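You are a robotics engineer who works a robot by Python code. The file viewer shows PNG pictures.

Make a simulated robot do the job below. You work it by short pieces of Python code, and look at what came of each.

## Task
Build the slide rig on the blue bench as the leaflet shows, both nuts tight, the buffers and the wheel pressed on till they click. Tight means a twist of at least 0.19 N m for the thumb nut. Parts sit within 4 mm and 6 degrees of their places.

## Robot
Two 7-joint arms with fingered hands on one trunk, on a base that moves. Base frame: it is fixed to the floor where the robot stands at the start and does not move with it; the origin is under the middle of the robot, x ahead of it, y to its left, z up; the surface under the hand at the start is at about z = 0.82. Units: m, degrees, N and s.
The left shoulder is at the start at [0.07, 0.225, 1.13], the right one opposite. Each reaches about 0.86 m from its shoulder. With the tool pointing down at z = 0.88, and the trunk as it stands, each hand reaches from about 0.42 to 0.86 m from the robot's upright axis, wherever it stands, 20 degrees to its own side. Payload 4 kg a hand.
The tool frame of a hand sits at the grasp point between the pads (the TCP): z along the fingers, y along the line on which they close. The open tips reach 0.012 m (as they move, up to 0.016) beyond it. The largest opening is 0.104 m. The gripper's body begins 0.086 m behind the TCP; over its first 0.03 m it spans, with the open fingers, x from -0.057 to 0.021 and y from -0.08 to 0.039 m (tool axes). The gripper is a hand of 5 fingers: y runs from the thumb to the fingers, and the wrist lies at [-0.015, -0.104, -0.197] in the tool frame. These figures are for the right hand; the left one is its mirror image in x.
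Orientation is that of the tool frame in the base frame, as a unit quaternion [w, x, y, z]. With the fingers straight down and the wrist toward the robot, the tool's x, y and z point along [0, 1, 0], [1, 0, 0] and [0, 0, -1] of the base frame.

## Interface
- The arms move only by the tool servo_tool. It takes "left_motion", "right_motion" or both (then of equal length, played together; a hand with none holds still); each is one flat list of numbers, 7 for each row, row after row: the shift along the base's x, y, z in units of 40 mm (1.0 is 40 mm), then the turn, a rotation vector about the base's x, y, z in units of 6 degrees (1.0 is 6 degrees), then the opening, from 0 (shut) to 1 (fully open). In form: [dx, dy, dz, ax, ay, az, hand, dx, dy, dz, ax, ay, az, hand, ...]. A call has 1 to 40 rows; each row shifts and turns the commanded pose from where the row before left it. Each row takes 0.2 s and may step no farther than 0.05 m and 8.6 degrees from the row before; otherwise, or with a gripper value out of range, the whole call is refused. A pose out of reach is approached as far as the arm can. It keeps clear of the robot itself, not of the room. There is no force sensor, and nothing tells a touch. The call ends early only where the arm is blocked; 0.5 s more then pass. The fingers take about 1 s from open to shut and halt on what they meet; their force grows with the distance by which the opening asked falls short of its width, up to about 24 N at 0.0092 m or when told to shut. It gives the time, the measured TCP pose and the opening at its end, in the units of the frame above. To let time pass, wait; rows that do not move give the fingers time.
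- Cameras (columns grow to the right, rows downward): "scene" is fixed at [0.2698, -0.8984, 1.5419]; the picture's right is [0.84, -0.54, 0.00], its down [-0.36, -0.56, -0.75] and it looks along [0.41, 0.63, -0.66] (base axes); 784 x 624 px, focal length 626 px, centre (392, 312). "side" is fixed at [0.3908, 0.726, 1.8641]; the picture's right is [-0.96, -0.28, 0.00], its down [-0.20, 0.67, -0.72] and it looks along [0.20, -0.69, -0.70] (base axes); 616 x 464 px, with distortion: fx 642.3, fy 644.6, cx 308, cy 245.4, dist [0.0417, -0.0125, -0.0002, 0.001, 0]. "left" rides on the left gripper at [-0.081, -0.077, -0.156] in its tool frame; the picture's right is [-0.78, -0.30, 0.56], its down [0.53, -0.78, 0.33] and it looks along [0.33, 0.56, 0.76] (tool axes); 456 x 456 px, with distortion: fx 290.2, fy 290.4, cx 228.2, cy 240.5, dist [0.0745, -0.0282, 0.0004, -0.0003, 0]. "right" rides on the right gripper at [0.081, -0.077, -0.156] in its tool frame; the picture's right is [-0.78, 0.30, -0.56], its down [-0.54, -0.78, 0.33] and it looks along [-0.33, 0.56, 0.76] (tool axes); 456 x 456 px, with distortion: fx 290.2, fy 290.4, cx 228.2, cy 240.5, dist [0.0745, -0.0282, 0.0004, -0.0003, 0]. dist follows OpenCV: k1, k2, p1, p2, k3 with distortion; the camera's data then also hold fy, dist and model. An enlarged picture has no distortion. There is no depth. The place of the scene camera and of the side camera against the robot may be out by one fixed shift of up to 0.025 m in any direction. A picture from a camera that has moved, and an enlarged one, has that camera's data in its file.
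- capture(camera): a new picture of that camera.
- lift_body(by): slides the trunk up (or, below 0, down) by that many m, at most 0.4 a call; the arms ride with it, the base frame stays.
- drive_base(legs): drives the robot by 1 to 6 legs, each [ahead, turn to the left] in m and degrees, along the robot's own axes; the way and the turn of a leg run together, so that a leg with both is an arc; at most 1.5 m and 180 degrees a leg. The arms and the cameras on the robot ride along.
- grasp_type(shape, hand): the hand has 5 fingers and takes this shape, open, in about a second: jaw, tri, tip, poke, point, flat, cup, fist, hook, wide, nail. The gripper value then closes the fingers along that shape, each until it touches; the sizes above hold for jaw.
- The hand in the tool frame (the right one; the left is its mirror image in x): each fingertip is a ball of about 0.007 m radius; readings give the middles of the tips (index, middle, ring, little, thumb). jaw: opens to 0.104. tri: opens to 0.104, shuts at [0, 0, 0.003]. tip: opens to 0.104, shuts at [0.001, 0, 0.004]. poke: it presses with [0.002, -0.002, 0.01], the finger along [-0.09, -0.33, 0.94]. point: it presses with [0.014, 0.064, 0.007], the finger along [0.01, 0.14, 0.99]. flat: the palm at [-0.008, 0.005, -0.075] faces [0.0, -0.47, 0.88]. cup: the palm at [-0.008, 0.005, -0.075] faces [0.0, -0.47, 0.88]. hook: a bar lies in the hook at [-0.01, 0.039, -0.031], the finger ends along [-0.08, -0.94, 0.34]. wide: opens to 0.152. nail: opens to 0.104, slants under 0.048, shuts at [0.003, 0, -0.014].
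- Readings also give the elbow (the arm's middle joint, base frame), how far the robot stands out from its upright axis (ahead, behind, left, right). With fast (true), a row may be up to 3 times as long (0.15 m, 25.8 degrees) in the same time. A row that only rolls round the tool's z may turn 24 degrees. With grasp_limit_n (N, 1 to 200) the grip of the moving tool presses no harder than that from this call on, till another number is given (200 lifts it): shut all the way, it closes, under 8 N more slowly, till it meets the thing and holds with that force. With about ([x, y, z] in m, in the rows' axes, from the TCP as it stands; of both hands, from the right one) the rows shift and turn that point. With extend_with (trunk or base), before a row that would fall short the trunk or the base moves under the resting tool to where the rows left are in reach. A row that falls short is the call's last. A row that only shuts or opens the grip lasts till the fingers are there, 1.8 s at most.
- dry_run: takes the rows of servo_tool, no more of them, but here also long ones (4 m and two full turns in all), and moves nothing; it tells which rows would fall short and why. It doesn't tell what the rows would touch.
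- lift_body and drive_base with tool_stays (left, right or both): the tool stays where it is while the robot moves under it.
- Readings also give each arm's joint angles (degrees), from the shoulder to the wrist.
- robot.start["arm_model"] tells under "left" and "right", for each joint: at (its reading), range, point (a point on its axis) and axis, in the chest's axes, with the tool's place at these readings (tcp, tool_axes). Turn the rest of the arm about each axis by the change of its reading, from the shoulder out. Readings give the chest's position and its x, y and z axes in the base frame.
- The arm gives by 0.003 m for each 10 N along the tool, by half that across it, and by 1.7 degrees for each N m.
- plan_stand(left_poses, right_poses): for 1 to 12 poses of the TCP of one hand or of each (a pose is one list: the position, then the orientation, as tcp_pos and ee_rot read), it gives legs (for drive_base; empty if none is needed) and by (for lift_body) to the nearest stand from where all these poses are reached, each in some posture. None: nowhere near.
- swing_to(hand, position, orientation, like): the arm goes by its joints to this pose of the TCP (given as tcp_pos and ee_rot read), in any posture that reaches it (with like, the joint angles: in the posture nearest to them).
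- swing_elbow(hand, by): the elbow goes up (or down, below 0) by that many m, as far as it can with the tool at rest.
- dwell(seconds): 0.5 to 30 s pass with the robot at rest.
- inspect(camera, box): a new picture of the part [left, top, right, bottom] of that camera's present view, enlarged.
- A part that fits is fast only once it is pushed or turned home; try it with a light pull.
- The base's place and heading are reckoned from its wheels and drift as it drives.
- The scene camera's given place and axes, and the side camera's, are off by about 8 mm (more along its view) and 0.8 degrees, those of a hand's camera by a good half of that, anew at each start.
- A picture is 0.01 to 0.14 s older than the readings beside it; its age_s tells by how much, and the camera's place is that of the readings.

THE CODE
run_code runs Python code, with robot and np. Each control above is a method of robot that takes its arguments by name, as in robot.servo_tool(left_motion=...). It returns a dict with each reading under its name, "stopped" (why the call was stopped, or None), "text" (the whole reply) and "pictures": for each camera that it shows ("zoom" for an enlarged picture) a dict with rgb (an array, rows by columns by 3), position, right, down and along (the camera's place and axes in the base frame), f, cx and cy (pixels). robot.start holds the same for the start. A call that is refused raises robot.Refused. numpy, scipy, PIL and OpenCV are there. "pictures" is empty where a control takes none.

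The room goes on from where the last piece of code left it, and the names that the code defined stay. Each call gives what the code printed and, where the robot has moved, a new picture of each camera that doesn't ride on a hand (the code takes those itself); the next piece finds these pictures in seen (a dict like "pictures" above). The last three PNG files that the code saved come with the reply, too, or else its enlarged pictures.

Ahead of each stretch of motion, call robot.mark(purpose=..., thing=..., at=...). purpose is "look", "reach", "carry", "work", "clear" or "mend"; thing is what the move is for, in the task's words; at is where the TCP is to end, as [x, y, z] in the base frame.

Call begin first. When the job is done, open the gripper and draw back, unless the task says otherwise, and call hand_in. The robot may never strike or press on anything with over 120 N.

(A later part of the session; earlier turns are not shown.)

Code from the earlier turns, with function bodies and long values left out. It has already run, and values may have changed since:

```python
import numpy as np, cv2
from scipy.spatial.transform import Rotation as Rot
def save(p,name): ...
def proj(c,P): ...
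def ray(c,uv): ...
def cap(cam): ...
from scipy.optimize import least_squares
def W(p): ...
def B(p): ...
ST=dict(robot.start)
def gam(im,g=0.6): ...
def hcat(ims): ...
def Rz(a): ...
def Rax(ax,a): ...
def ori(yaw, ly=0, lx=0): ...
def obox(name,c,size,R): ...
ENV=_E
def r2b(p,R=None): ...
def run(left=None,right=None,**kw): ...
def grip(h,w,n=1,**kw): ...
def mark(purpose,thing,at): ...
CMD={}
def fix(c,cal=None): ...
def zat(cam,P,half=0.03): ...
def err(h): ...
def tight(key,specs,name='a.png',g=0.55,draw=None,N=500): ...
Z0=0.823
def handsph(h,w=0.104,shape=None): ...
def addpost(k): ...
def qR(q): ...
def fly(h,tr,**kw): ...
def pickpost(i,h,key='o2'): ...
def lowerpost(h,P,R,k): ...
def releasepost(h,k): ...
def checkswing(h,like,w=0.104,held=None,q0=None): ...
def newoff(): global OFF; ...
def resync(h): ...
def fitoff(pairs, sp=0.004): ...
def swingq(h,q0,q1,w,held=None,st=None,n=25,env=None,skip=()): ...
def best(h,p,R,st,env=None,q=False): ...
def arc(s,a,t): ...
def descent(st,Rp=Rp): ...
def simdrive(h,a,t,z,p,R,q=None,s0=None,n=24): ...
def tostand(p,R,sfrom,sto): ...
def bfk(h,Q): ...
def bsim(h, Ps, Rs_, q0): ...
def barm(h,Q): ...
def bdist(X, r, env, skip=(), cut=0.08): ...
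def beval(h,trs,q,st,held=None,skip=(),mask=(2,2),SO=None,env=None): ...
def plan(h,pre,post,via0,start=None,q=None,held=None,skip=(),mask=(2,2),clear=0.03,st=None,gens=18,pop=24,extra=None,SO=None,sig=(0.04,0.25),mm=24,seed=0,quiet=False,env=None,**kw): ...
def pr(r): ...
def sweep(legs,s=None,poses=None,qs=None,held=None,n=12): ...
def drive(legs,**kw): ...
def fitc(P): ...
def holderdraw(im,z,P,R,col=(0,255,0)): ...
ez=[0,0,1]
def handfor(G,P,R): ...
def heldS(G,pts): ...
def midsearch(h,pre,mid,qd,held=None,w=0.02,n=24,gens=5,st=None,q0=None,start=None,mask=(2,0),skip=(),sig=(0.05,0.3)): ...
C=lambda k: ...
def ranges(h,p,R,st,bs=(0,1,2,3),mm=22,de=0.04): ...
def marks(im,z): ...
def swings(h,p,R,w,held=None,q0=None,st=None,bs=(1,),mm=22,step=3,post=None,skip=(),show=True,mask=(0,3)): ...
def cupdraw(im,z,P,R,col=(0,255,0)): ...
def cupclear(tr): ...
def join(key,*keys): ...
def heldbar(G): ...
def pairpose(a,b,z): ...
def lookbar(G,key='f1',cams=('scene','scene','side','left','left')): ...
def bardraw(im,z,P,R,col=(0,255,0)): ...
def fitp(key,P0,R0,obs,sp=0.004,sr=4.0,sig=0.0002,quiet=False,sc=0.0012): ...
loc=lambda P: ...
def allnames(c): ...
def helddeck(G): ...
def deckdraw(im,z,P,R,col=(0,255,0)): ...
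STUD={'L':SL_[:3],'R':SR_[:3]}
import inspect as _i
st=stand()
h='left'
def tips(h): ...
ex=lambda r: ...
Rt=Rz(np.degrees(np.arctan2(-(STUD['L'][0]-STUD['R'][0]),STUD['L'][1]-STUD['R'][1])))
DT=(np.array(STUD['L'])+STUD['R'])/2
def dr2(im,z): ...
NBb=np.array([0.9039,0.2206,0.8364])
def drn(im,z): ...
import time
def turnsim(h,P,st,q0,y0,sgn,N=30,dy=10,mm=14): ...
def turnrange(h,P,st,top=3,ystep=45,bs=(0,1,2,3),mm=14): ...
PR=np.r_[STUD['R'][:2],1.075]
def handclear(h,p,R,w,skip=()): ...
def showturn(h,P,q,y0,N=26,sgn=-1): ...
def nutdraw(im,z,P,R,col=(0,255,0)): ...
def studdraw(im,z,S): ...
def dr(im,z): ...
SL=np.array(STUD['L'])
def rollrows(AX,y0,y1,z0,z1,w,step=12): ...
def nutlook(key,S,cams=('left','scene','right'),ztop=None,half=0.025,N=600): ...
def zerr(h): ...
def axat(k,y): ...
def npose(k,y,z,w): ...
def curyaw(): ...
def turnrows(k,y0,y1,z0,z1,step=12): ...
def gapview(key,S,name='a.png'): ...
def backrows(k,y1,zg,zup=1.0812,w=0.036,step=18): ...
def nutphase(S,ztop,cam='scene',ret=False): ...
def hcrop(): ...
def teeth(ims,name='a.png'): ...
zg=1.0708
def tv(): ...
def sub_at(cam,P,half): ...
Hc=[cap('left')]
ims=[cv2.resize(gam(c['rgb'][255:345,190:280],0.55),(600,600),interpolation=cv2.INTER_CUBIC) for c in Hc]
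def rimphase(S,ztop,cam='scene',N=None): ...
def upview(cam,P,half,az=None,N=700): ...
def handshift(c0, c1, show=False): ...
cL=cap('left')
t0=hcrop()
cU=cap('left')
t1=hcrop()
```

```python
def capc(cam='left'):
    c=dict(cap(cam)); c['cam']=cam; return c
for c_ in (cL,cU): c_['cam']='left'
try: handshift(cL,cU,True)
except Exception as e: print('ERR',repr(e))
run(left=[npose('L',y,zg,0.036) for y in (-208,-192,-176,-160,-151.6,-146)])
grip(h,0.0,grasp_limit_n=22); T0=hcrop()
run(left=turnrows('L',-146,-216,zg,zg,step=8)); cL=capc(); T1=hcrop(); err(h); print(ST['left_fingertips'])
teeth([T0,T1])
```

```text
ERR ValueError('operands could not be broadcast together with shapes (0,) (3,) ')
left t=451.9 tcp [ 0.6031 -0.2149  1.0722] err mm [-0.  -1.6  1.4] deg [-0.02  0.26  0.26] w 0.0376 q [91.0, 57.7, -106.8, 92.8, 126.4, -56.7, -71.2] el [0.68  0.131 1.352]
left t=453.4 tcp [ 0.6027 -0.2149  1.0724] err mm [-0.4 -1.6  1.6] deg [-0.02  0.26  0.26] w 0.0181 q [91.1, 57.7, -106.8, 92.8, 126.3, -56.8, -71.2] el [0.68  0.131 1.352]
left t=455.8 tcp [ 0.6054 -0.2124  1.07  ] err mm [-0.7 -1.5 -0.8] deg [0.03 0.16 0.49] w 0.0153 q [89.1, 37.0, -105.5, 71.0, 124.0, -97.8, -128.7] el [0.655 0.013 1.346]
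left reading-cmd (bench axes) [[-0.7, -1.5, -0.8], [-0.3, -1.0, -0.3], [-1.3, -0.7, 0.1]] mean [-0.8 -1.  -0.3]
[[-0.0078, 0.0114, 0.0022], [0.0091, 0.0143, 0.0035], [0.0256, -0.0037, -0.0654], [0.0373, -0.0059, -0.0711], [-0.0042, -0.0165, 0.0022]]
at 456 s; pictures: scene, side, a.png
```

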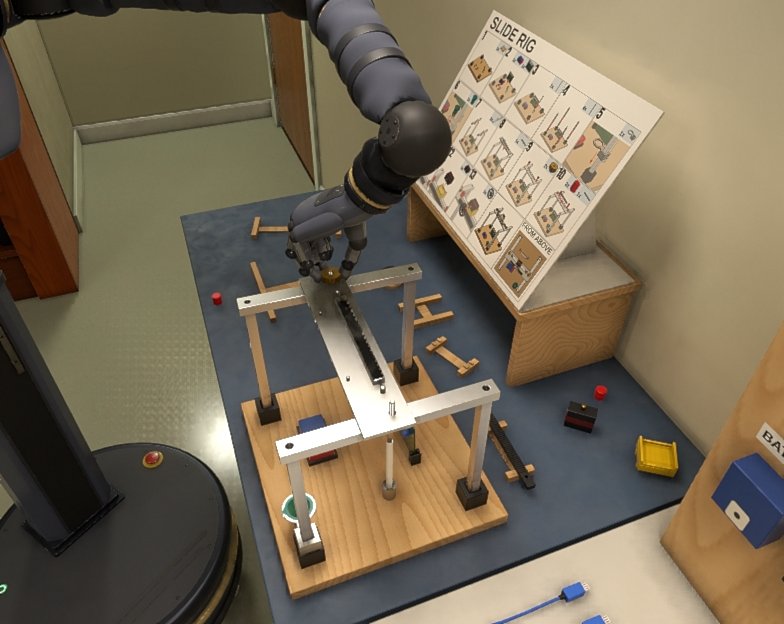

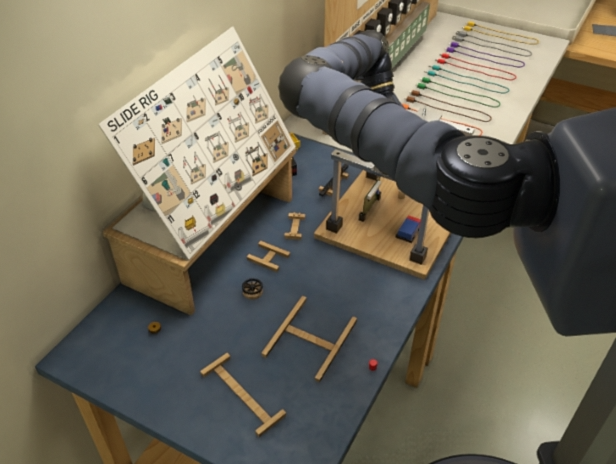

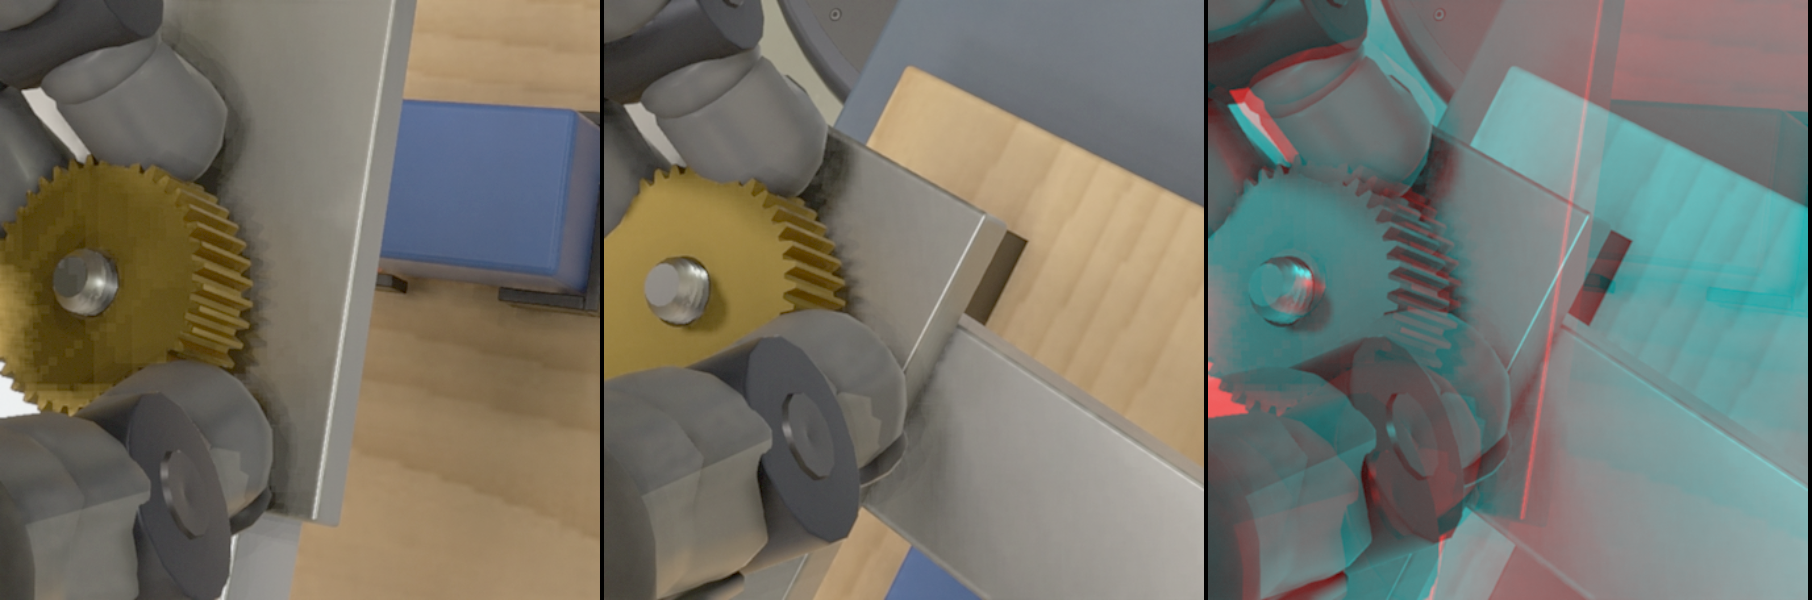

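```python
def handshift(c0,c1,show=False,hh='left'):
    g0,g1=[cv2.GaussianBlur(cv2.cvtColor(gam(c['rgb'],0.6),cv2.COLOR_RGB2GRAY),(0,0),0.8) for c in (c0,c1)]
    cf=fix(c0); pts=cv2.goodFeaturesToTrack(g0,500,0.004,6,blockSize=5).reshape(-1,2)
    p1,stt,_=cv2.calcOpticalFlowPyrLK(g0,g1,pts,None,winSize=(13,13),maxLevel=1,criteria=(3,50,0.001)); ok=stt.ravel()>0
    C0=B(cf['position']); X=[];D=[];U=[]; pt,Rt_=r2b(*CMD[hh]); Hs=handsph(hh,0.036); Hw=pt+Hs[:,:3]@Rt_.T; cnt={}
    for a,b in zip(pts[ok].astype(float),p1[ok].astype(float)):
        d0=B(cf['position']+ray(cf,a))-C0; d1=B(cf['position']+ray(cf,b))-C0; d0/=np.linalg.norm(d0); d1/=np.linalg.norm(d1)
        tt=np.arange(0.02,2.0,0.004); Y=C0+tt[:,None]*d0; hit=None; bt=1e9
        for k,(c,hs,R) in ENV.items():
            m=np.nonzero((np.abs((Y-c)@R)<=hs+(0.008 if k in('deck','barL','barR','PFL','PFR','PNL','PNR') else 0.002)).all(1))[0]
            if len(m) and tt[m[0]]<bt: bt=tt[m[0]]; hit=k
        al=(Hw-C0)@d0; dd=np.where(al>0.04,np.linalg.norm(np.cross(Hw-C0,d0),axis=1)-Hs[:,3],1)
        if dd.min()<0.008: hit='hand'
        if hit is None and d0[2]<-0.1: bt=C0[2]/-d0[2]; hit='floor'
        cnt[hit]=cnt.get(hit,0)+1
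        if hit in ('bench','board','floor','battery','wall','leaflet','shelf','sockNL','sockFL','sockNR','sockFR','pcbR','buf1','buf2','rack','motor','carr','wheel','stickL','stickR','hstick'): X.append(C0+bt*d0); D.append(d1); U.append(a)
    print(cnt)
    X=np.array(X); D=np.array(D)
    def f(x):
        R=Rot.from_rotvec(x[3:]).as_matrix(); C1=pt+x[:3]+R@(C0-pt); v=(X-C1); v/=np.linalg.norm(v,axis=1,keepdims=True)
        return (np.cross(v,D@R.T)*290).ravel()
    s=least_squares(f,np.zeros(6),loss='cauchy',f_scale=0.15,x_scale=[0.001]*3+[0.003]*3); sd=np.sqrt(np.diag(np.linalg.inv(s.jac.T@s.jac)))*0.1
    print(len(X),'pts; shift mm',(s.x[:3]*1000).round(2),'turn deg',np.degrees(s.x[3:]).round(3),'sd',np.degrees(sd[3:]).round(3),'med res',np.median(np.abs(s.fun)).round(3),'-> twist Nm',round(-np.degrees(s.x[5])/1.7,3))
    if show:
        im=gam(c0['rgb'],0.6).copy()
        for u in U: cv2.circle(im,tuple(int(v) for v in u),2,(255,0,0),1)
        save(cv2.resize(im,None,fx=2,fy=2),'b.png')
    return s.x
try: handshift(cL,cU,True)
except Exception as e: print('ERR',repr(e))
Iph=rimphase(SL,1.0736)
```

```text
{'hand': 111, 'floor': 145, 'deck': 19, 'bench': 11, 'pcbR': 5, 'PFL': 19, 'board': 21, 'barL': 45, None: 3, 'battery': 4, 'buf1': 2, 'studL': 1, 'rail': 6}
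188 pts; shift mm [0.29 0.08 0.3 ] turn deg [-0.165 -0.01  -0.354] sd [0.014 0.005 0.004] med res 0.158 -> twist Nm 0.208
at 456 s; pictures: b.png
```

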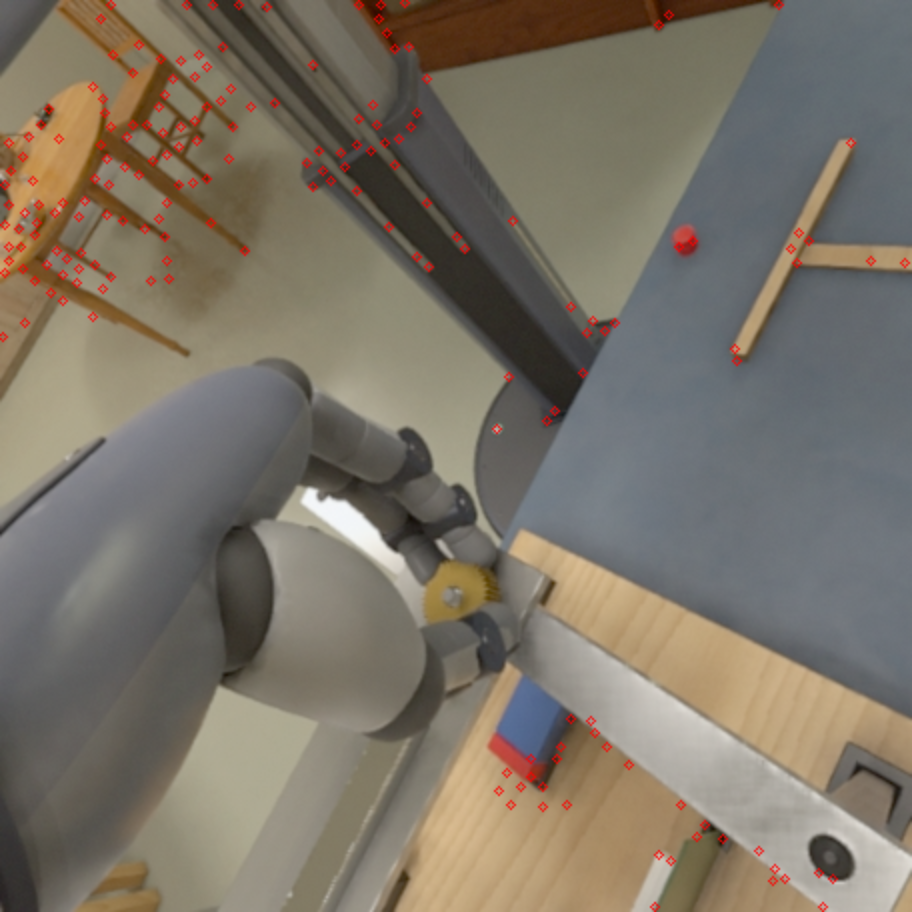

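```python
grip(h,0.036); cU=capc(); handshift(cL,cU); Iph0=rimphase(SL,1.0736)
run(left=[npose('L',y,zg,0.036) for y in (-208,-192,-176,-167.6,-162)])
grip(h,0.0,grasp_limit_n=200); print(ST['left_fingertips'])
run(left=turnrows('L',-162,-216,zg,zg,step=8)); cL=capc(); err(h); print(ST['left_fingertips']); handshift(cL,cU)
Iph1=rimphase(SL,1.0736); save(hcat([Iph,Iph0,Iph1]),'a.png')
```

```text
left t=457.3 tcp [ 0.6052 -0.2127  1.0702] err mm [-0.9 -1.7 -0.6] deg [-0.03  0.25  0.13] w 0.0376 q [89.2, 36.9, -105.5, 71.0, 123.9, -98.0, -129.0] el [0.657 0.012 1.35 ]
{'hand': 110, 'floor': 140, 'deck': 16, 'bench': 9, 'pcbR': 5, 'PFL': 19, 'board': 20, 'barL': 43, None: 2, 'battery': 4, 'buf1': 2, 'studL': 2, 'rail': 2}
180 pts; shift mm [ 0.25 -0.1   0.07] turn deg [ 0.003 -0.014 -0.415] sd [0.02  0.007 0.006] med res 0.28 -> twist Nm 0.244
left t=458.8 tcp [ 0.6041 -0.2134  1.0703] err mm [ 0.4 -0.7 -0.5] deg [0.   0.   0.27] w 0.0377 q [90.0, 53.0, -105.0, 86.0, 129.6, -68.3, -86.2] el [0.679 0.103 1.35 ]
left t=460.3 tcp [ 0.6041 -0.2134  1.0703] err mm [ 0.4 -0.7 -0.5] deg [ 0.1  -0.06  0.11] w 0.0196 q [90.0, 53.0, -105.0, 86.0, 129.5, -68.3, -86.1] el [0.679 0.103 1.35 ]
[[-0.0097, 0.0147, 0.0031], [0.0088, 0.0155, 0.0044], [0.0244, -0.0069, -0.0569], [0.0359, -0.0078, -0.0631], [-0.0009, -0.0184, 0.0017]]
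left t=462.3 tcp [ 0.6049 -0.2133  1.0714] err mm [-1.2 -2.3  0.6] deg [-0.1  -0.06  0.38] w 0.0147 q [89.0, 37.1, -104.5, 71.1, 123.5, -98.4, -128.2] el [0.656 0.015 1.344]
left reading-cmd (bench axes) [[-1.3, -2.3, 0.6], [0.2, -1.0, -0.4], [-0.2, -1.8, -1.0]] mean [-0.4 -1.7 -0.3]
[[-0.0101, 0.0146, 0.0044], [0.011, 0.0102, 0.0027], [0.0255, -0.004, -0.0649], [0.0379, -0.0049, -0.0713], [-0.0074, -0.0157, 0.0012]]
{'hand': 109, 'floor': 137, 'pcbR': 7, 'bench': 12, 'deck': 21, 'PFL': 20, 'board': 13, 'battery': 5, None: 2, 'buf1': 3, 'barL': 41, 'slotL': 2, 'rail': 2, 'studL': 2}
177 pts; shift mm [-0.07  1.72 -0.6 ] turn deg [-0.011  0.161 -0.451] sd [0.024 0.008 0.006] med res 0.237 -> twist Nm 0.265
at 462 s; pictures: scene, side, a.png
```

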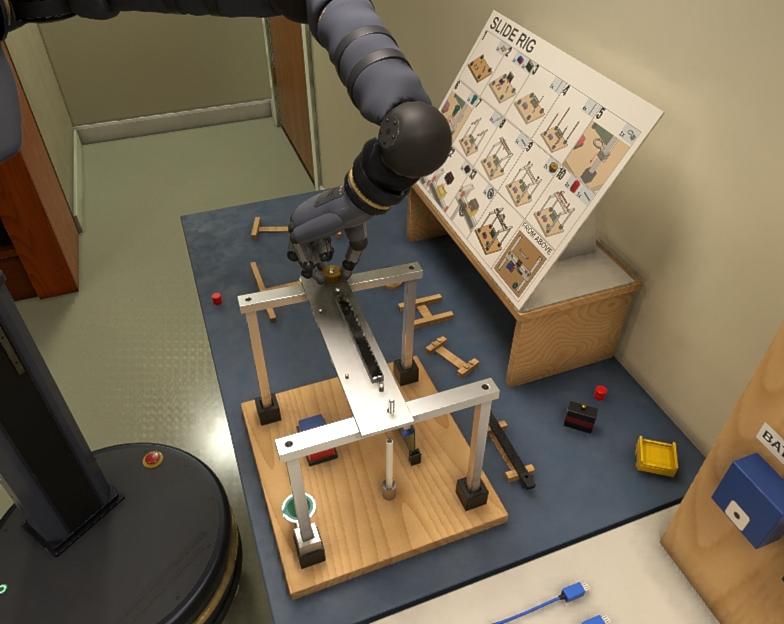

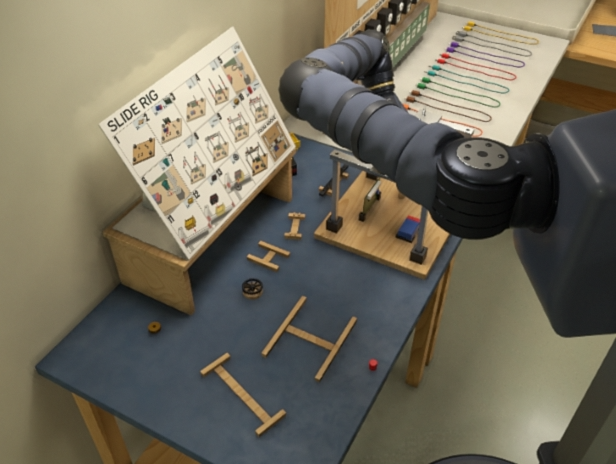

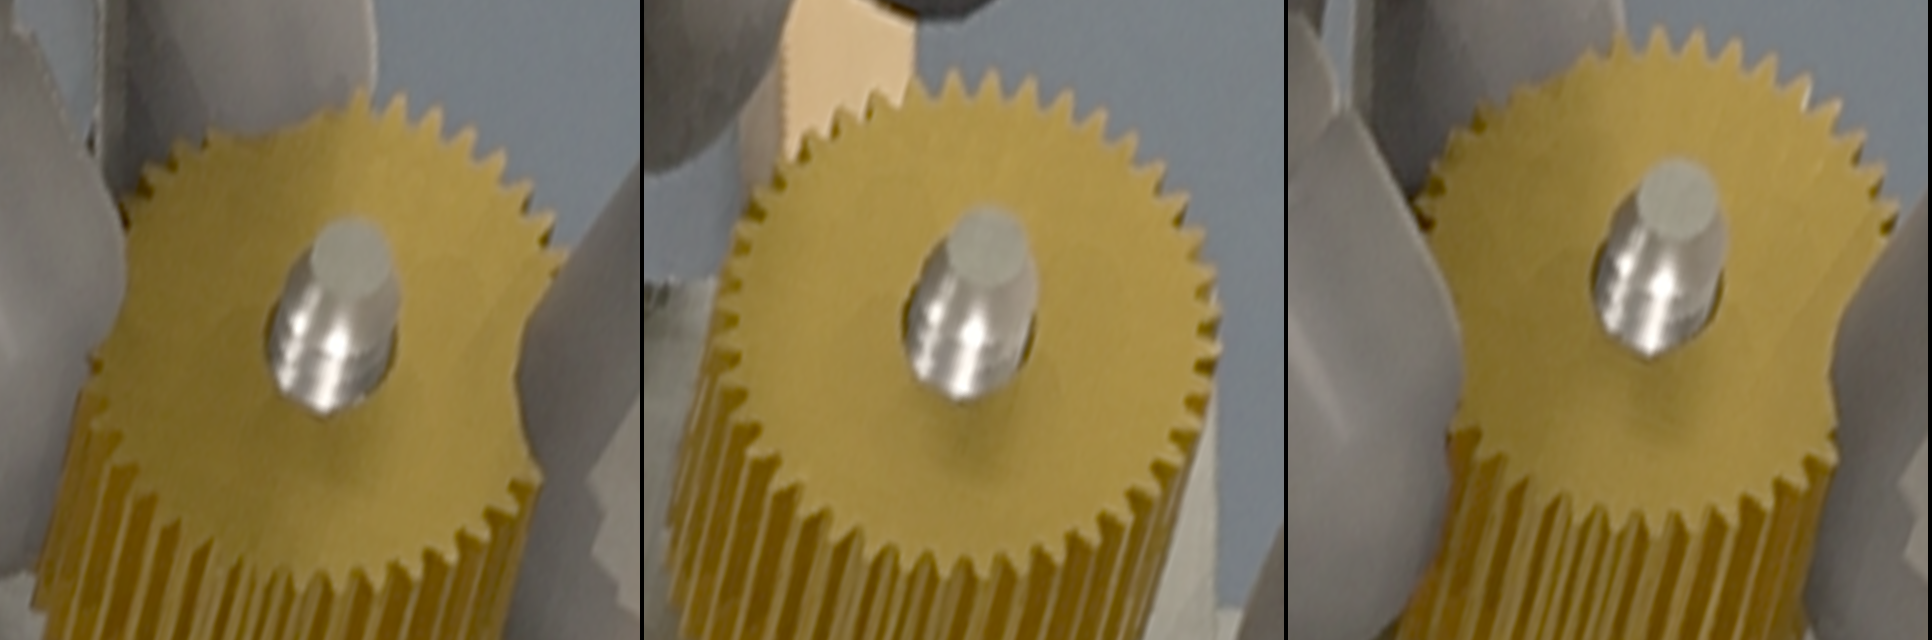

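```python
mark('clear','thumb nut',r2b(*CMD[h])[0])
grip(h,0.038); cU=capc(); handshift(cL,cU); err(h)
obox('nutL',np.r_[SL[:2],1.067],[0.025,0.025,0.018],np.eye(3))
Ph,Rh=DT,Rt
tight('g8',[('scene',DT+[0,0.1,-0.005],0.04),('scene',DT+[0,-0.1,-0.005],0.04),('right',DT+[0,0.1,-0.005],0.04),('right',DT+[0,-0.1,-0.005],0.04)],draw=lambda im,z:deckdraw(im,z,DT,Rt),name='b.png',N=490)
tight('p0',[('scene',[0.796,-0.380,0.838],0.085),('scene',[0.975,-0.471,0.84],0.04),('scene',[0.919,-0.375,0.845],0.04)],N=650)
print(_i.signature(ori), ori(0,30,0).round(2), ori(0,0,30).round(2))
```

```text
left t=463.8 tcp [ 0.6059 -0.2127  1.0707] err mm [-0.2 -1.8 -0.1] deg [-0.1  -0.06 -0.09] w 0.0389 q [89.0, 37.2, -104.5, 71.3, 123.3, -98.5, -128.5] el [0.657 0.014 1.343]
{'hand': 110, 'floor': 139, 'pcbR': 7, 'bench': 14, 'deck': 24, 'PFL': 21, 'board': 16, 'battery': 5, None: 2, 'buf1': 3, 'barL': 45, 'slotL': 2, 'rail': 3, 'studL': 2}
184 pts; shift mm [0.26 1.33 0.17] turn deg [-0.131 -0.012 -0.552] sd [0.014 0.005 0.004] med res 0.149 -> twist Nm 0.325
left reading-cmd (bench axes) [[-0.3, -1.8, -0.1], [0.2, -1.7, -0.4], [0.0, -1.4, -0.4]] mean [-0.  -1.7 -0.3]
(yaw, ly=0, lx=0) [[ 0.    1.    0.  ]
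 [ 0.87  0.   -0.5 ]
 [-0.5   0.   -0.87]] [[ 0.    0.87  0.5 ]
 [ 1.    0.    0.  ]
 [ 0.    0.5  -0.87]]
at 464 s; pictures: scene, side, b.png, a.png
```

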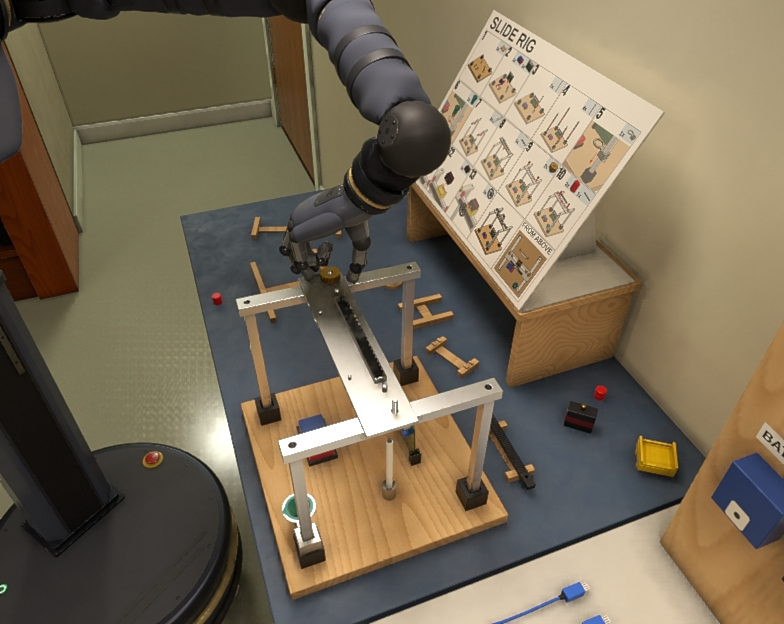

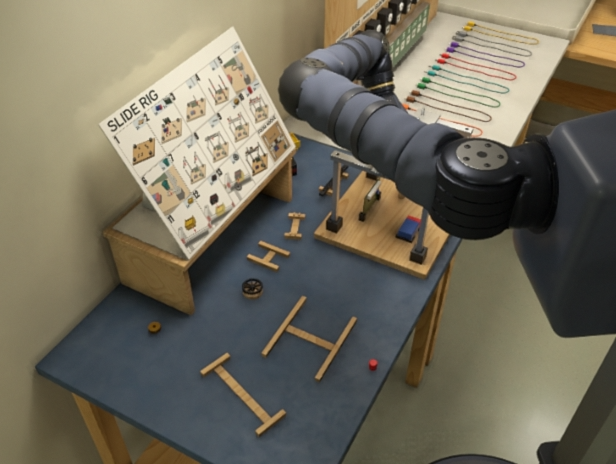

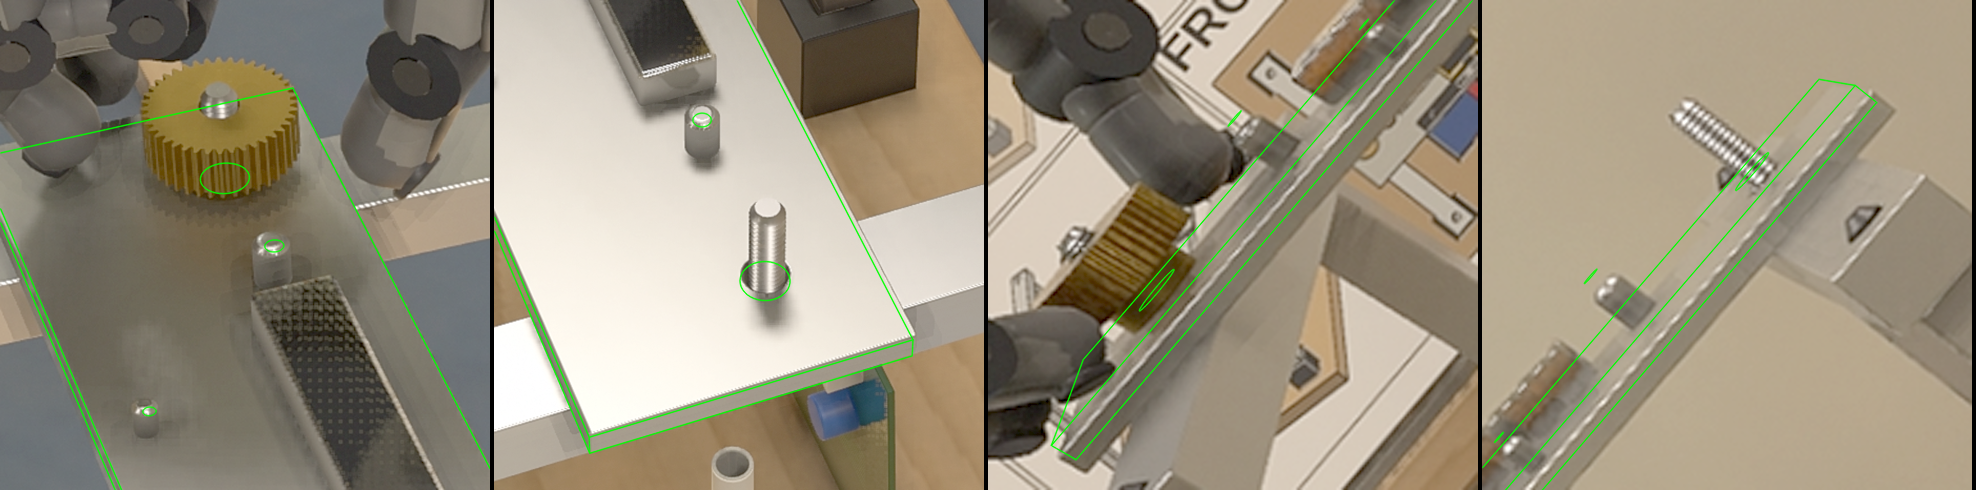

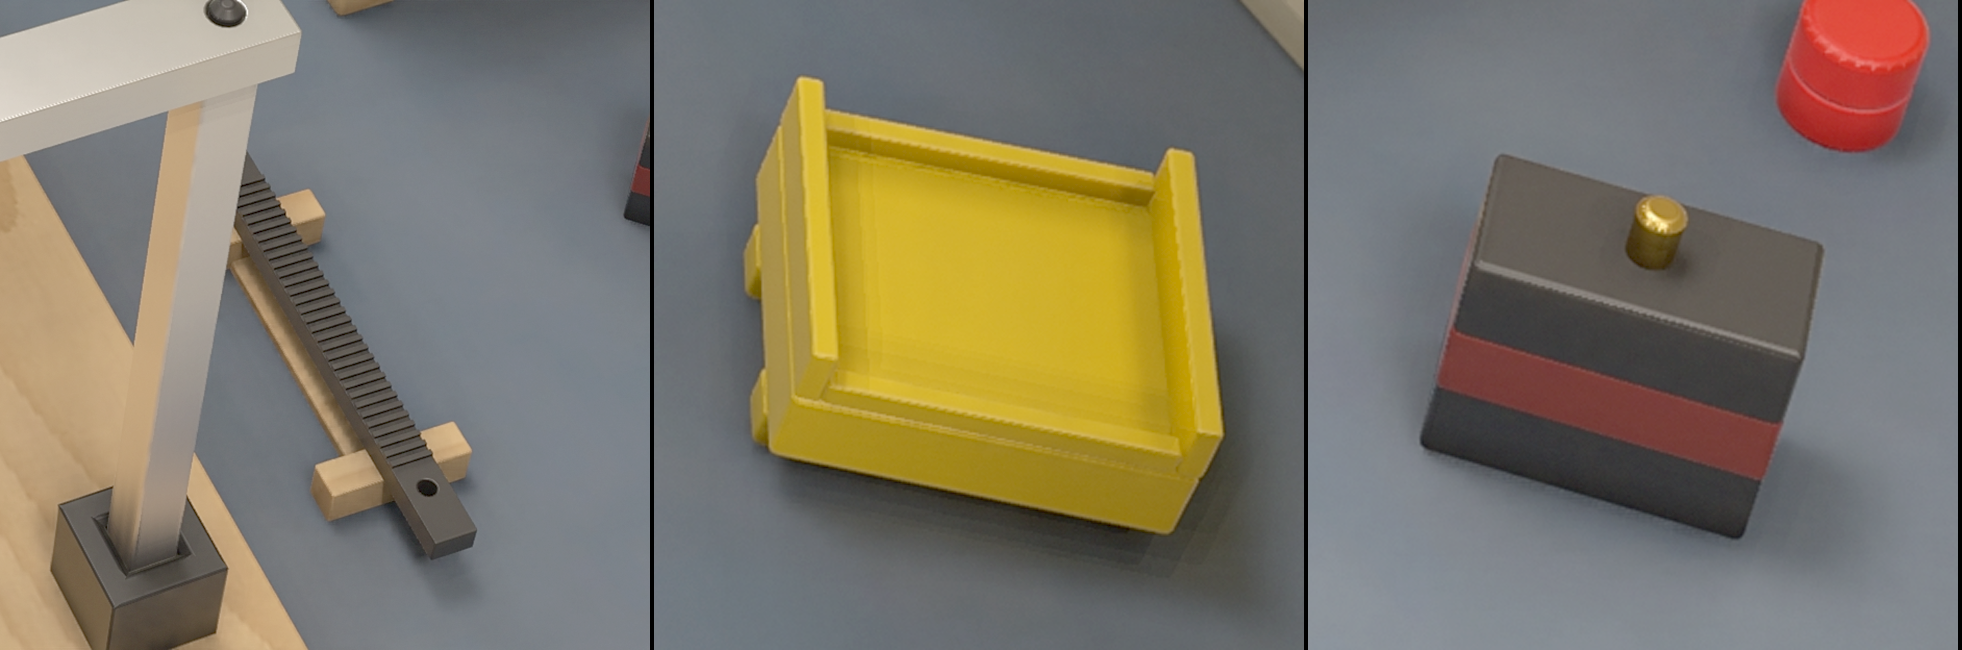

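```python
B1=np.array([0.471,0.088,0.838]); B2=np.array([0.981,-0.339,0.838]); RK=np.array([0.796,-0.380,0.840]); CA=np.array([0.975,-0.471,0.848]); MO=np.array([0.919,-0.375,0.848]); WH=np.array([0.784,0.035,0.840])
PINL=DT+[0,0.083,0.015]; PINR=DT+[0,-0.083,0.015]; RKT=DT+[-0.0287,0,0.01]; CAT=DT+[0,0,0.025]; MOT=DT+[0,0,0.038]
def okhand(h,p,R,w,skip): return handclear(h,p,R,w,('bench',)+tuple(skip))>0.008
OPT={}
for hh in ('left','right'):
    O={}
    O['b1']=[(B1,ori(y)) for y in range(-180,180,30)]
    O['b2']=[(B2,ori(y,0,lx)) for y in range(-180,180,30) for lx in (0,)if okhand(hh,B2,ori(y,0,lx),0.03,('buf2',))]
    O['pinL']=[(PINL,ori(y)) for y in (0,180,-30,30,150,-150)]
    O['pinR']=[(PINR,ori(y)) for y in (0,180,-30,30,150,-150)]
    for y in (0,180):
        O['rk%d'%y]=[(RK,ori(y))] if okhand(hh,RK,ori(y),0.03,('rack',)) else []
        O['rkT%d'%y]=[(RKT,ori(y))]
    for y in (-35,55,145,-125):
        O['ca%d'%y]=[(CA,ori(y))] if okhand(hh,CA,ori(y),0.06,('carr',)) else []
    for y in (90,-90): O['caT%d'%y]=[(CAT,ori(y))]
    O['wh']=[(WH,ori(y)) for y in range(-180,180,30) if okhand(hh,WH,ori(y),0.06,('wheel',))]
    OPT[hh]=O; print(hh,{k:[int(round(np.degrees(np.arctan2(R[1,1],R[0,1])))) for p,R in v] for k,v in O.items() if k[:2] in('b2','ca','rk','wh')})
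t0=time.time()
def score(hh,s_,keys=None): return {k:round(max([-9]+[best(hh,p,R,s_) for p,R in v]),1) for k,v in OPT[hh].items() if keys is None or k in keys}
print(score('left',st)); print(time.time()-t0)
for s_ in [(0.125,-0.158,-55,1.355),(0.22,-0.12,-55,1.355),(0.25,-0.1,-55,1.3),(0.25,-0.2,-40,1.3),(0.25,-0.15,-20,1.3),(0.25,-0.15,0,1.3)]:
    print(s_); print('  L',score('left',s_), turnrange('left',PR,s_,top=1)); print('  R',score('right',s_), turnrange('right',PR,s_,top=1))
```

```text
left {'b2': [], 'rk0': [], 'rkT0': [0], 'rk180': [], 'rkT180': [180], 'ca-35': [-35], 'ca55': [], 'ca145': [], 'ca-125': [], 'caT90': [90], 'caT-90': [-90], 'wh': [-90, -60, -30, 0, 30, 60]}
right {'b2': [60, 90], 'rk0': [], 'rkT0': [0], 'rk180': [180], 'rkT180': [180], 'ca-35': [-35], 'ca55': [], 'ca145': [], 'ca-125': [], 'caT90': [90], 'caT-90': [-90], 'wh': [-60, -30, 0, 30, 60, 90]}
{'b1': np.float64(1.3), 'b2': -9, 'pinL': np.float64(2.0), 'pinR': np.float64(1.6), 'rk0': -9, 'rkT0': np.float64(1.1), 'rk180': -9, 'rkT180': np.float64(1.4), 'ca-35': -9, 'ca55': -9, 'ca145': -9, 'ca-125': -9, 'caT90': np.float64(0.3), 'caT-90': np.float64(1.9), 'wh': np.float64(2.1)}
0.2890594005584717
(0.125, -0.158, -55, 1.355)
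  L {'b1': np.float64(1.6), 'b2': -9, 'pinL': np.float64(1.3), 'pinR': np.float64(1.9), 'rk0': -9, 'rkT0': np.float64(0.3), 'rk180': -9, 'rkT180': np.float64(1.6), 'ca-35': -9, 'ca55': -9, 'ca145': -9, 'ca-125': -9, 'caT90': np.float64(0.6), 'caT-90': np.float64(0.6), 'wh': np.float64(1.7)} [(230, 10, -220, -90, (110, 1), [109, 63, -129, 116, 71, -32, 28])]
  R {'b1': np.float64(-2.8), 'b2': -9, 'pinL': np.float64(-0.0), 'pinR': np.float64(0.5), 'rk0': -9, 'rkT0': np.float64(0.4), 'rk180': -9, 'rkT180': -9, 'ca-35': -9, 'ca55': -9, 'ca145': -9, 'ca-125': -9, 'caT90': -9, 'caT-90': np.float64(-1.1), 'wh': -9} []
(0.22, -0.12, -55, 1.355)
  L {'b1': np.float64(1.4), 'b2': -9, 'pinL': np.float64(1.1), 'pinR': np.float64(1.7), 'rk0': -9, 'rkT0': np.float64(0.3), 'rk180': -9, 'rkT180': np.float64(1.2), 'ca-35': -9, 'ca55': -9, 'ca145': -9, 'ca-125': -9, 'caT90': np.float64(0.8), 'caT-90': np.float64(0.2), 'wh': np.float64(1.5)} [(240, 215, -25, 45, (119, 0), [103, 13, -122, 94, -81, 98, -5])]
  R {'b1': np.float64(-1.2), 'b2': -9, 'pinL': np.float64(0.7), 'pinR': np.float64(1.3), 'rk0': -9, 'rkT0': np.float64(1.1), 'rk180': -9, 'rkT180': np.float64(-0.4), 'ca-35': -9, 'ca55': -9, 'ca145': -9, 'ca-125': -9, 'caT90': np.float64(0.5), 'caT-90': np.float64(-0.1), 'wh': -9} [(160, 90, -70, 0, (100, 1), [90, 9, -104, 97, 62, -46, 46])]
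(0.25, -0.1, -55, 1.3)
  L {'b1': np.float64(0.9), 'b2': -9, 'pinL': np.float64(0.9), 'pinR': np.float64(1.7), 'rk0': -9, 'rkT0': np.float64(0.4), 'rk180': -9, 'rkT180': np.float64(1.1), 'ca-35': np.float64(0.8), 'ca55': -9, 'ca145': -9, 'ca-125': -9, 'caT90': np.float64(0.8), 'caT-90': np.float64(0.0), 'wh': np.float64(1.5)} [(240, 10, -230, -180, (100, 1), [95, 36, -103, 89, 132, -72, -82])]
  R {'b1': np.float64(-0.8), 'b2': -9, 'pinL': np.float64(0.9), 'pinR': np.float64(1.5), 'rk0': -9, 'rkT0': np.float64(1.1), 'rk180': -9, 'rkT180': np.float64(-0.1), 'ca-35': -9, 'ca55': -9, 'ca145': -9, 'ca-125': -9, 'caT90': np.float64(0.8), 'caT-90': np.float64(0.1), 'wh': -9} [(200, 110, -90, 0, (110, 1), [103, 15, -109, 103, 72, -42, 46])]
(0.25, -0.2, -40, 1.3)
  L {'b1': np.float64(1.1), 'b2': -9, 'pinL': np.float64(0.8), 'pinR': np.float64(1.7), 'rk0': -9, 'rkT0': np.float64(0.0), 'rk180': -9, 'rkT180': np.float64(1.0), 'ca-35': np.float64(0.8), 'ca55': -9, 'ca145': -9, 'ca-125': -9, 'caT90': np.float64(0.9), 'caT-90': np.float64(-0.1), 'wh': np.float64(1.5)} [(290, 215, -75, 135, (119, 0), [107, 12, -119, 85, -38, 89, 53])]
  R {'b1': np.float64(-1.2), 'b2': -9, 'pinL': np.float64(0.8), 'pinR': np.float64(1.1), 'rk0': -9, 'rkT0': np.float64(0.7), 'rk180': -9, 'rkT180': np.float64(0.3), 'ca-35': -9, 'ca55': -9, 'ca145': -9, 'ca-125': -9, 'caT90': np.float64(1.2), 'caT-90': np.float64(0.1), 'wh': -9} [(220, 145, -75, 45, (110, 1), [105, 25, -112, 111, 101, -34, -5])]
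(0.25, -0.15, -20, 1.3)
  L {'b1': np.float64(0.8), 'b2': -9, 'pinL': np.float64(1.6), 'pinR': np.float64(1.2), 'rk0': -9, 'rkT0': np.float64(0.7), 'rk180': -9, 'rkT180': np.float64(1.4), 'ca-35': -9, 'ca55': -9, 'ca145': -9, 'ca-125': -9, 'caT90': np.float64(0.4), 'caT-90': np.float64(0.9), 'wh': np.float64(1.5)} [(160, -15, -175, -45, (100, 1), [95, 1, -99, 106, 55, -75, 88])]
  R {'b1': np.float64(-0.2), 'b2': -9, 'pinL': np.float64(1.3), 'pinR': np.float64(1.1), 'rk0': -9, 'rkT0': np.float64(0.0), 'rk180': -9, 'rkT180': np.float64(1.1), 'ca-35': -9, 'ca55': -9, 'ca145': -9, 'ca-125': -9, 'caT90': np.float64(1.2), 'caT-90': np.float64(0.9), 'wh': np.float64(-0.8)} [(210, -50, -260, -180, (119, 0), [109, 23, -123, 92, -48, 95, 36])]
(0.25, -0.15, 0, 1.3)
  L {'b1': np.float64(1.1), 'b2': -9, 'pinL': np.float64(1.2), 'pinR': np.float64(0.2), 'rk0': -9, 'rkT0': np.float64(0.2), 'rk180': -9, 'rkT180': np.float64(0.3), 'ca-35': -9, 'ca55': -9, 'ca145': -9, 'ca-125': -9, 'caT90': np.float64(-0.4), 'caT-90': np.float64(1.1), 'wh': np.float64(2.0)} []
  R {'b1': np.float64(0.3), 'b2': -9, 'pinL': np.float64(1.3), 'pinR': np.float64(1.1), 'rk0': -9, 'rkT0': np.float64(-0.6), 'rk180': np.float64(0.7), 'rkT180': np.float64(1.1), 'ca-35': np.float64(0.8), 'ca55': -9, 'ca145': -9, 'ca-125': -9, 'caT90': np.float64(0.5), 'caT-90': np.float64(0.6), 'wh': np.float64(0.5)} [(140, -160, -300, -180, (110, 0), [114, 55, -126, 112, -55, 96, 47])]
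at 464 s; pictures: none, as the robot has not moved
```

```python
def handclear2(h,p,R,w,skip=()):
    H=handsph(h,w); X=np.array(p)+H[:,:3]@R.T; o=[]
    for k in ENV:
        if k in skip or k=='bench': continue
        o.append((float(bdist(X[None],H[:,3],{k:ENV[k]})[0]),k))
    o.sort(); return '%d:%s'%(round(o[0][0]*1000),o[0][1])
for k in ('shelf','legL','legR','leaflet','prop','panel','gusset','panelstuff','buf2','motor','carr','rack','wall'): print(k,ENV[k][0].round(3),ENV[k][1].round(3))
for hh in ('left','right'):
    print(hh)
    for y in (0,180):
        for lx in (-20,-10,0,10,20):
            print(' rack',y,lx,[handclear2(hh,RK,ori(y,ly,lx),0.028,('rack',)) for ly in (-20,-10,0,10,20)])
    for y in range(-180,180,30):
        print(' b2',y,[handclear2(hh,B2,ori(y,ly,lx),0.028,('buf2',)) for ly,lx in ((0,0),(0,15),(0,-15),(15,0),(-15,0))])
    for y in (-35,55,145,-125):
        print(' ca',y,[handclear2(hh,CA,ori(y,ly,lx),0.06,('carr',)) for ly,lx in ((0,0),(0,15),(0,-15),(15,0),(-15,0))])
```

```text
shelf [ 0.952 -0.062  0.973] [0.103 0.218 0.012]
legL [0.959 0.145 0.897] [0.096 0.009 0.074]
legR [ 0.959 -0.266  0.897] [0.096 0.01  0.074]
leaflet [ 0.928 -0.067  1.114] [0.152 0.211 0.004]
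prop [ 1.    -0.065  1.081] [0.03  0.135 0.1  ]
panel [ 0.922 -0.932  1.162] [0.014 0.369 0.339]
gusset [ 0.99  -0.601  1.012] [0.06  0.039 0.189]
panelstuff [ 0.885 -0.945  1.081] [0.025 0.355 0.22 ]
buf2 [ 0.981 -0.339  0.832] [0.008 0.008 0.009]
motor [ 0.919 -0.375  0.844] [0.02  0.01  0.022]
carr [ 0.975 -0.471  0.839] [0.024 0.022 0.016]
rack [ 0.796 -0.38   0.837] [0.006 0.07  0.005]
wall [ 1.128 -0.25   1.001] [0.073 1.25  1.   ]
left
 rack 0 -20 ['4:barR', '10:barR', '24:board', '24:board', '24:board']
 rack 0 -10 ['-35:barR', '-13:barR', '10:PFR', '3:barR', '14:barR']
 rack 0 0 ['-35:PFR', '-11:barR', '-19:PFR', '-26:PFR', '6:PFR']
 rack 0 10 ['-21:PFR', '0:barR', '1:PFR', '-4:PFR', '7:PFR']
 rack 0 20 ['-3:PFR', '0:tubeR', '8:tubeR', '5:pcbR', '-3:pcbR']
 rack 180 -20 ['4:board', '6:board', '8:board', '6:board', '4:board']
 rack 180 -10 ['-23:shelf', '-14:leaflet', '2:leaflet', '12:board', '11:board']
 rack 180 0 ['-26:shelf', '-19:shelf', '-4:leaflet', '17:board', '16:board']
 rack 180 10 ['-23:legR', '-30:shelf', '-6:shelf', '21:board', '20:board']
 rack 180 20 ['-23:legR', '-24:legR', '-6:shelf', '17:shelf', '23:board']
 b2 -180 ['-72:wall', '-100:wall', '-16:wall', '-72:wall', '-72:wall']
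 b2 -150 ['-65:wall', '-107:wall', '-17:wall', '-91:wall', '-39:wall']
 b2 -120 ['-31:shelf', '-55:wall', '-3:wall', '-76:wall', '-34:shelf']
 b2 -90 ['-33:shelf', '-56:prop', '-3:shelf', '-42:shelf', '-34:shelf']
 b2 -60 ['-33:shelf', '-46:shelf', '-6:shelf', '-42:shelf', '-33:leaflet']
 b2 -30 ['-34:leaflet', '-46:shelf', '-2:shelf', '-42:shelf', '3:leaflet']
 b2 0 ['6:shelf', '5:shelf', '6:legR', '-36:leaflet', '23:motor']
 b2 30 ['-1:legR', '10:motor', '-12:legR', '-19:legR', '16:legR']
 b2 60 ['6:legR', '12:motor', '-12:legR', '-4:legR', '-15:wall']
 b2 90 ['-33:wall', '-33:wall', '-33:wall', '12:legR', '-73:wall']
 b2 120 ['-63:wall', '-83:wall', '-40:wall', '-24:wall', '-91:wall']
 b2 150 ['-62:wall', '-92:wall', '-23:wall', '-40:wall', '-82:wall']
 ca -35 ['21:wall', '36:wall', '3:wall', '9:wall', '33:wall']
 ca 55 ['-47:gusset', '-43:gusset', '-9:gusset', '-21:gusset', '-52:gusset']
 ca 145 ['-59:wall', '-91:wall', '-21:wall', '-63:gusset', '-82:wall']
 ca -125 ['-32:wall', '-60:wall', '0:wall', '-75:wall', '11:wall']
right
 rack 0 -20 ['10:barR', '4:barR', '16:barR', '24:board', '24:board']
 rack 0 -10 ['-17:barR', '-35:barR', '-5:barR', '23:board', '10:PFL']
 rack 0 0 ['-33:PFR', '-34:PFR', '-6:barR', '21:board', '1:PFL']
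 rack 0 10 ['-34:PFR', '-27:PFR', '-3:PFR', '9:deck', '13:PFL']
 rack 0 20 ['-23:PFR', '-18:PFR', '-2:PFR', '5:tubeR', '0:pcbR']
 rack 180 -20 ['4:board', '6:board', '8:board', '6:board', '4:board']
 rack 180 -10 ['-20:leaflet', '12:board', '13:board', '12:board', '11:board']
 rack 180 0 ['-11:leaflet', '16:leaflet', '18:board', '18:board', '16:board']
 rack 180 10 ['-7:shelf', '20:shelf', '21:board', '21:board', '21:board']
 rack 180 20 ['-3:shelf', '22:shelf', '23:board', '23:board', '24:board']
 b2 -180 ['-72:wall', '-100:wall', '-16:wall', '-72:wall', '-72:wall']
 b2 -150 ['-62:wall', '-92:wall', '-23:wall', '-82:wall', '-42:shelf']
 b2 -120 ['-63:wall', '-83:wall', '-40:wall', '-91:wall', '-42:shelf']
 b2 -90 ['-33:wall', '-46:shelf', '-33:wall', '-73:wall', '-42:shelf']
 b2 -60 ['-31:shelf', '-46:shelf', '-3:wall', '-34:shelf', '-33:leaflet']
 b2 -30 ['-18:leaflet', '-32:shelf', '12:shelf', '-34:shelf', '10:motor']
 b2 0 ['-4:shelf', '-31:shelf', '12:shelf', '-32:shelf', '5:leaflet']
 b2 30 ['7:leaflet', '10:motor', '-1:wall', '-21:shelf', '7:wall']
 b2 60 ['10:wall', '12:motor', '-1:wall', '8:legR', '-8:wall']
 b2 90 ['12:legR', '17:wall', '3:legR', '12:legR', '-31:wall']
 b2 120 ['-31:wall', '-55:wall', '-12:legR', '15:wall', '-76:wall']
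 b2 150 ['-65:wall', '-107:wall', '-17:wall', '-39:wall', '-91:wall']
 ca -35 ['27:wall', '30:shelf', '16:gusset', '20:shelf', '11:gusset']
 ca 55 ['-43:panel', '-51:panelstuff', '3:gusset', '-2:panel', '-73:gusset']
 ca 145 ['-55:wall', '-95:wall', '-21:gusset', '-54:gusset', '-85:wall']
 ca -125 ['-59:wall', '-82:wall', '-33:wall', '-92:wall', '-22:wall']
at 464 s; pictures: none, as the robot has not moved
```

```python
def mgrasp(yaw,al):
    # motor grasp across the width; returns pick and place orientation
    RM=Rz(-42); F1=np.array([[0,0,-1],[1,0,0],[0,-1,0]],float)
    Rp=Rax(RM[:,0],al)@ori(yaw); return Rp,F1@RM.T@Rp
print(Rax(np.array([0,0,1.]),30).round(2))
for hh in ('left','right'):
    for yaw in (-42,138):
        for al in (30,45,55):
            Rp,Rq_=mgrasp(yaw,al); p=np.array([0.919,-0.375,0.841])-Rz(-42)[:,1]*0.004
            H=handsph(hh,0.05); zmin=((p+H[:,:3]@Rp.T)[:,2]-H[:,3]).min()-Z0
            print(hh,yaw,al,'approach',Rp[:,2].round(2),'->',Rq_[:,2].round(2),handclear2(hh,p,Rp,0.05,('motor','carr','buf2','rack')),'bench',round(zmin*1000),'place',handclear2(hh,MOT,Rq_,0.05))
```

```text
[[ 0.87 -0.5   0.  ]
 [ 0.5   0.87  0.  ]
 [ 0.    0.    1.  ]]
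left -42 30 approach [ 0.33  0.37 -0.87] -> [ 0.87  0.   -0.5 ] 11:PFR bench 4 place 13:rail
left -42 45 approach [ 0.47  0.53 -0.71] -> [ 0.71  0.   -0.71] 0:PFR bench 3 place 14:rail
left -42 55 approach [ 0.55  0.61 -0.57] -> [ 0.57 -0.   -0.82] -21:PFR bench 2 place 15:rail
left 138 30 approach [ 0.33  0.37 -0.87] -> [ 0.87  0.   -0.5 ] -10:panel bench 3 place 14:rail
left 138 45 approach [ 0.47  0.53 -0.71] -> [ 0.71  0.   -0.71] -24:panel bench 2 place 15:rail
left 138 55 approach [ 0.55  0.61 -0.57] -> [ 0.57 -0.   -0.82] -28:panelstuff bench 0 place 16:rail
right -42 30 approach [ 0.33  0.37 -0.87] -> [ 0.87  0.   -0.5 ] 21:PFR bench 3 place 14:rail
right -42 45 approach [ 0.47  0.53 -0.71] -> [ 0.71  0.   -0.71] -18:PFR bench 2 place 15:rail
right -42 55 approach [ 0.55  0.61 -0.57] -> [ 0.57 -0.   -0.82] -36:PFR bench 0 place 16:rail
right 138 30 approach [ 0.33  0.37 -0.87] -> [ 0.87  0.   -0.5 ] 9:gusset bench 4 place 13:rail
right 138 45 approach [ 0.47  0.53 -0.71] -> [ 0.71  0.   -0.71] -24:panel bench 3 place 14:rail
right 138 55 approach [ 0.55  0.61 -0.57] -> [ 0.57 -0.   -0.82] -22:panel bench 2 place 15:rail
at 464 s; pictures: none, as the robot has not moved
```

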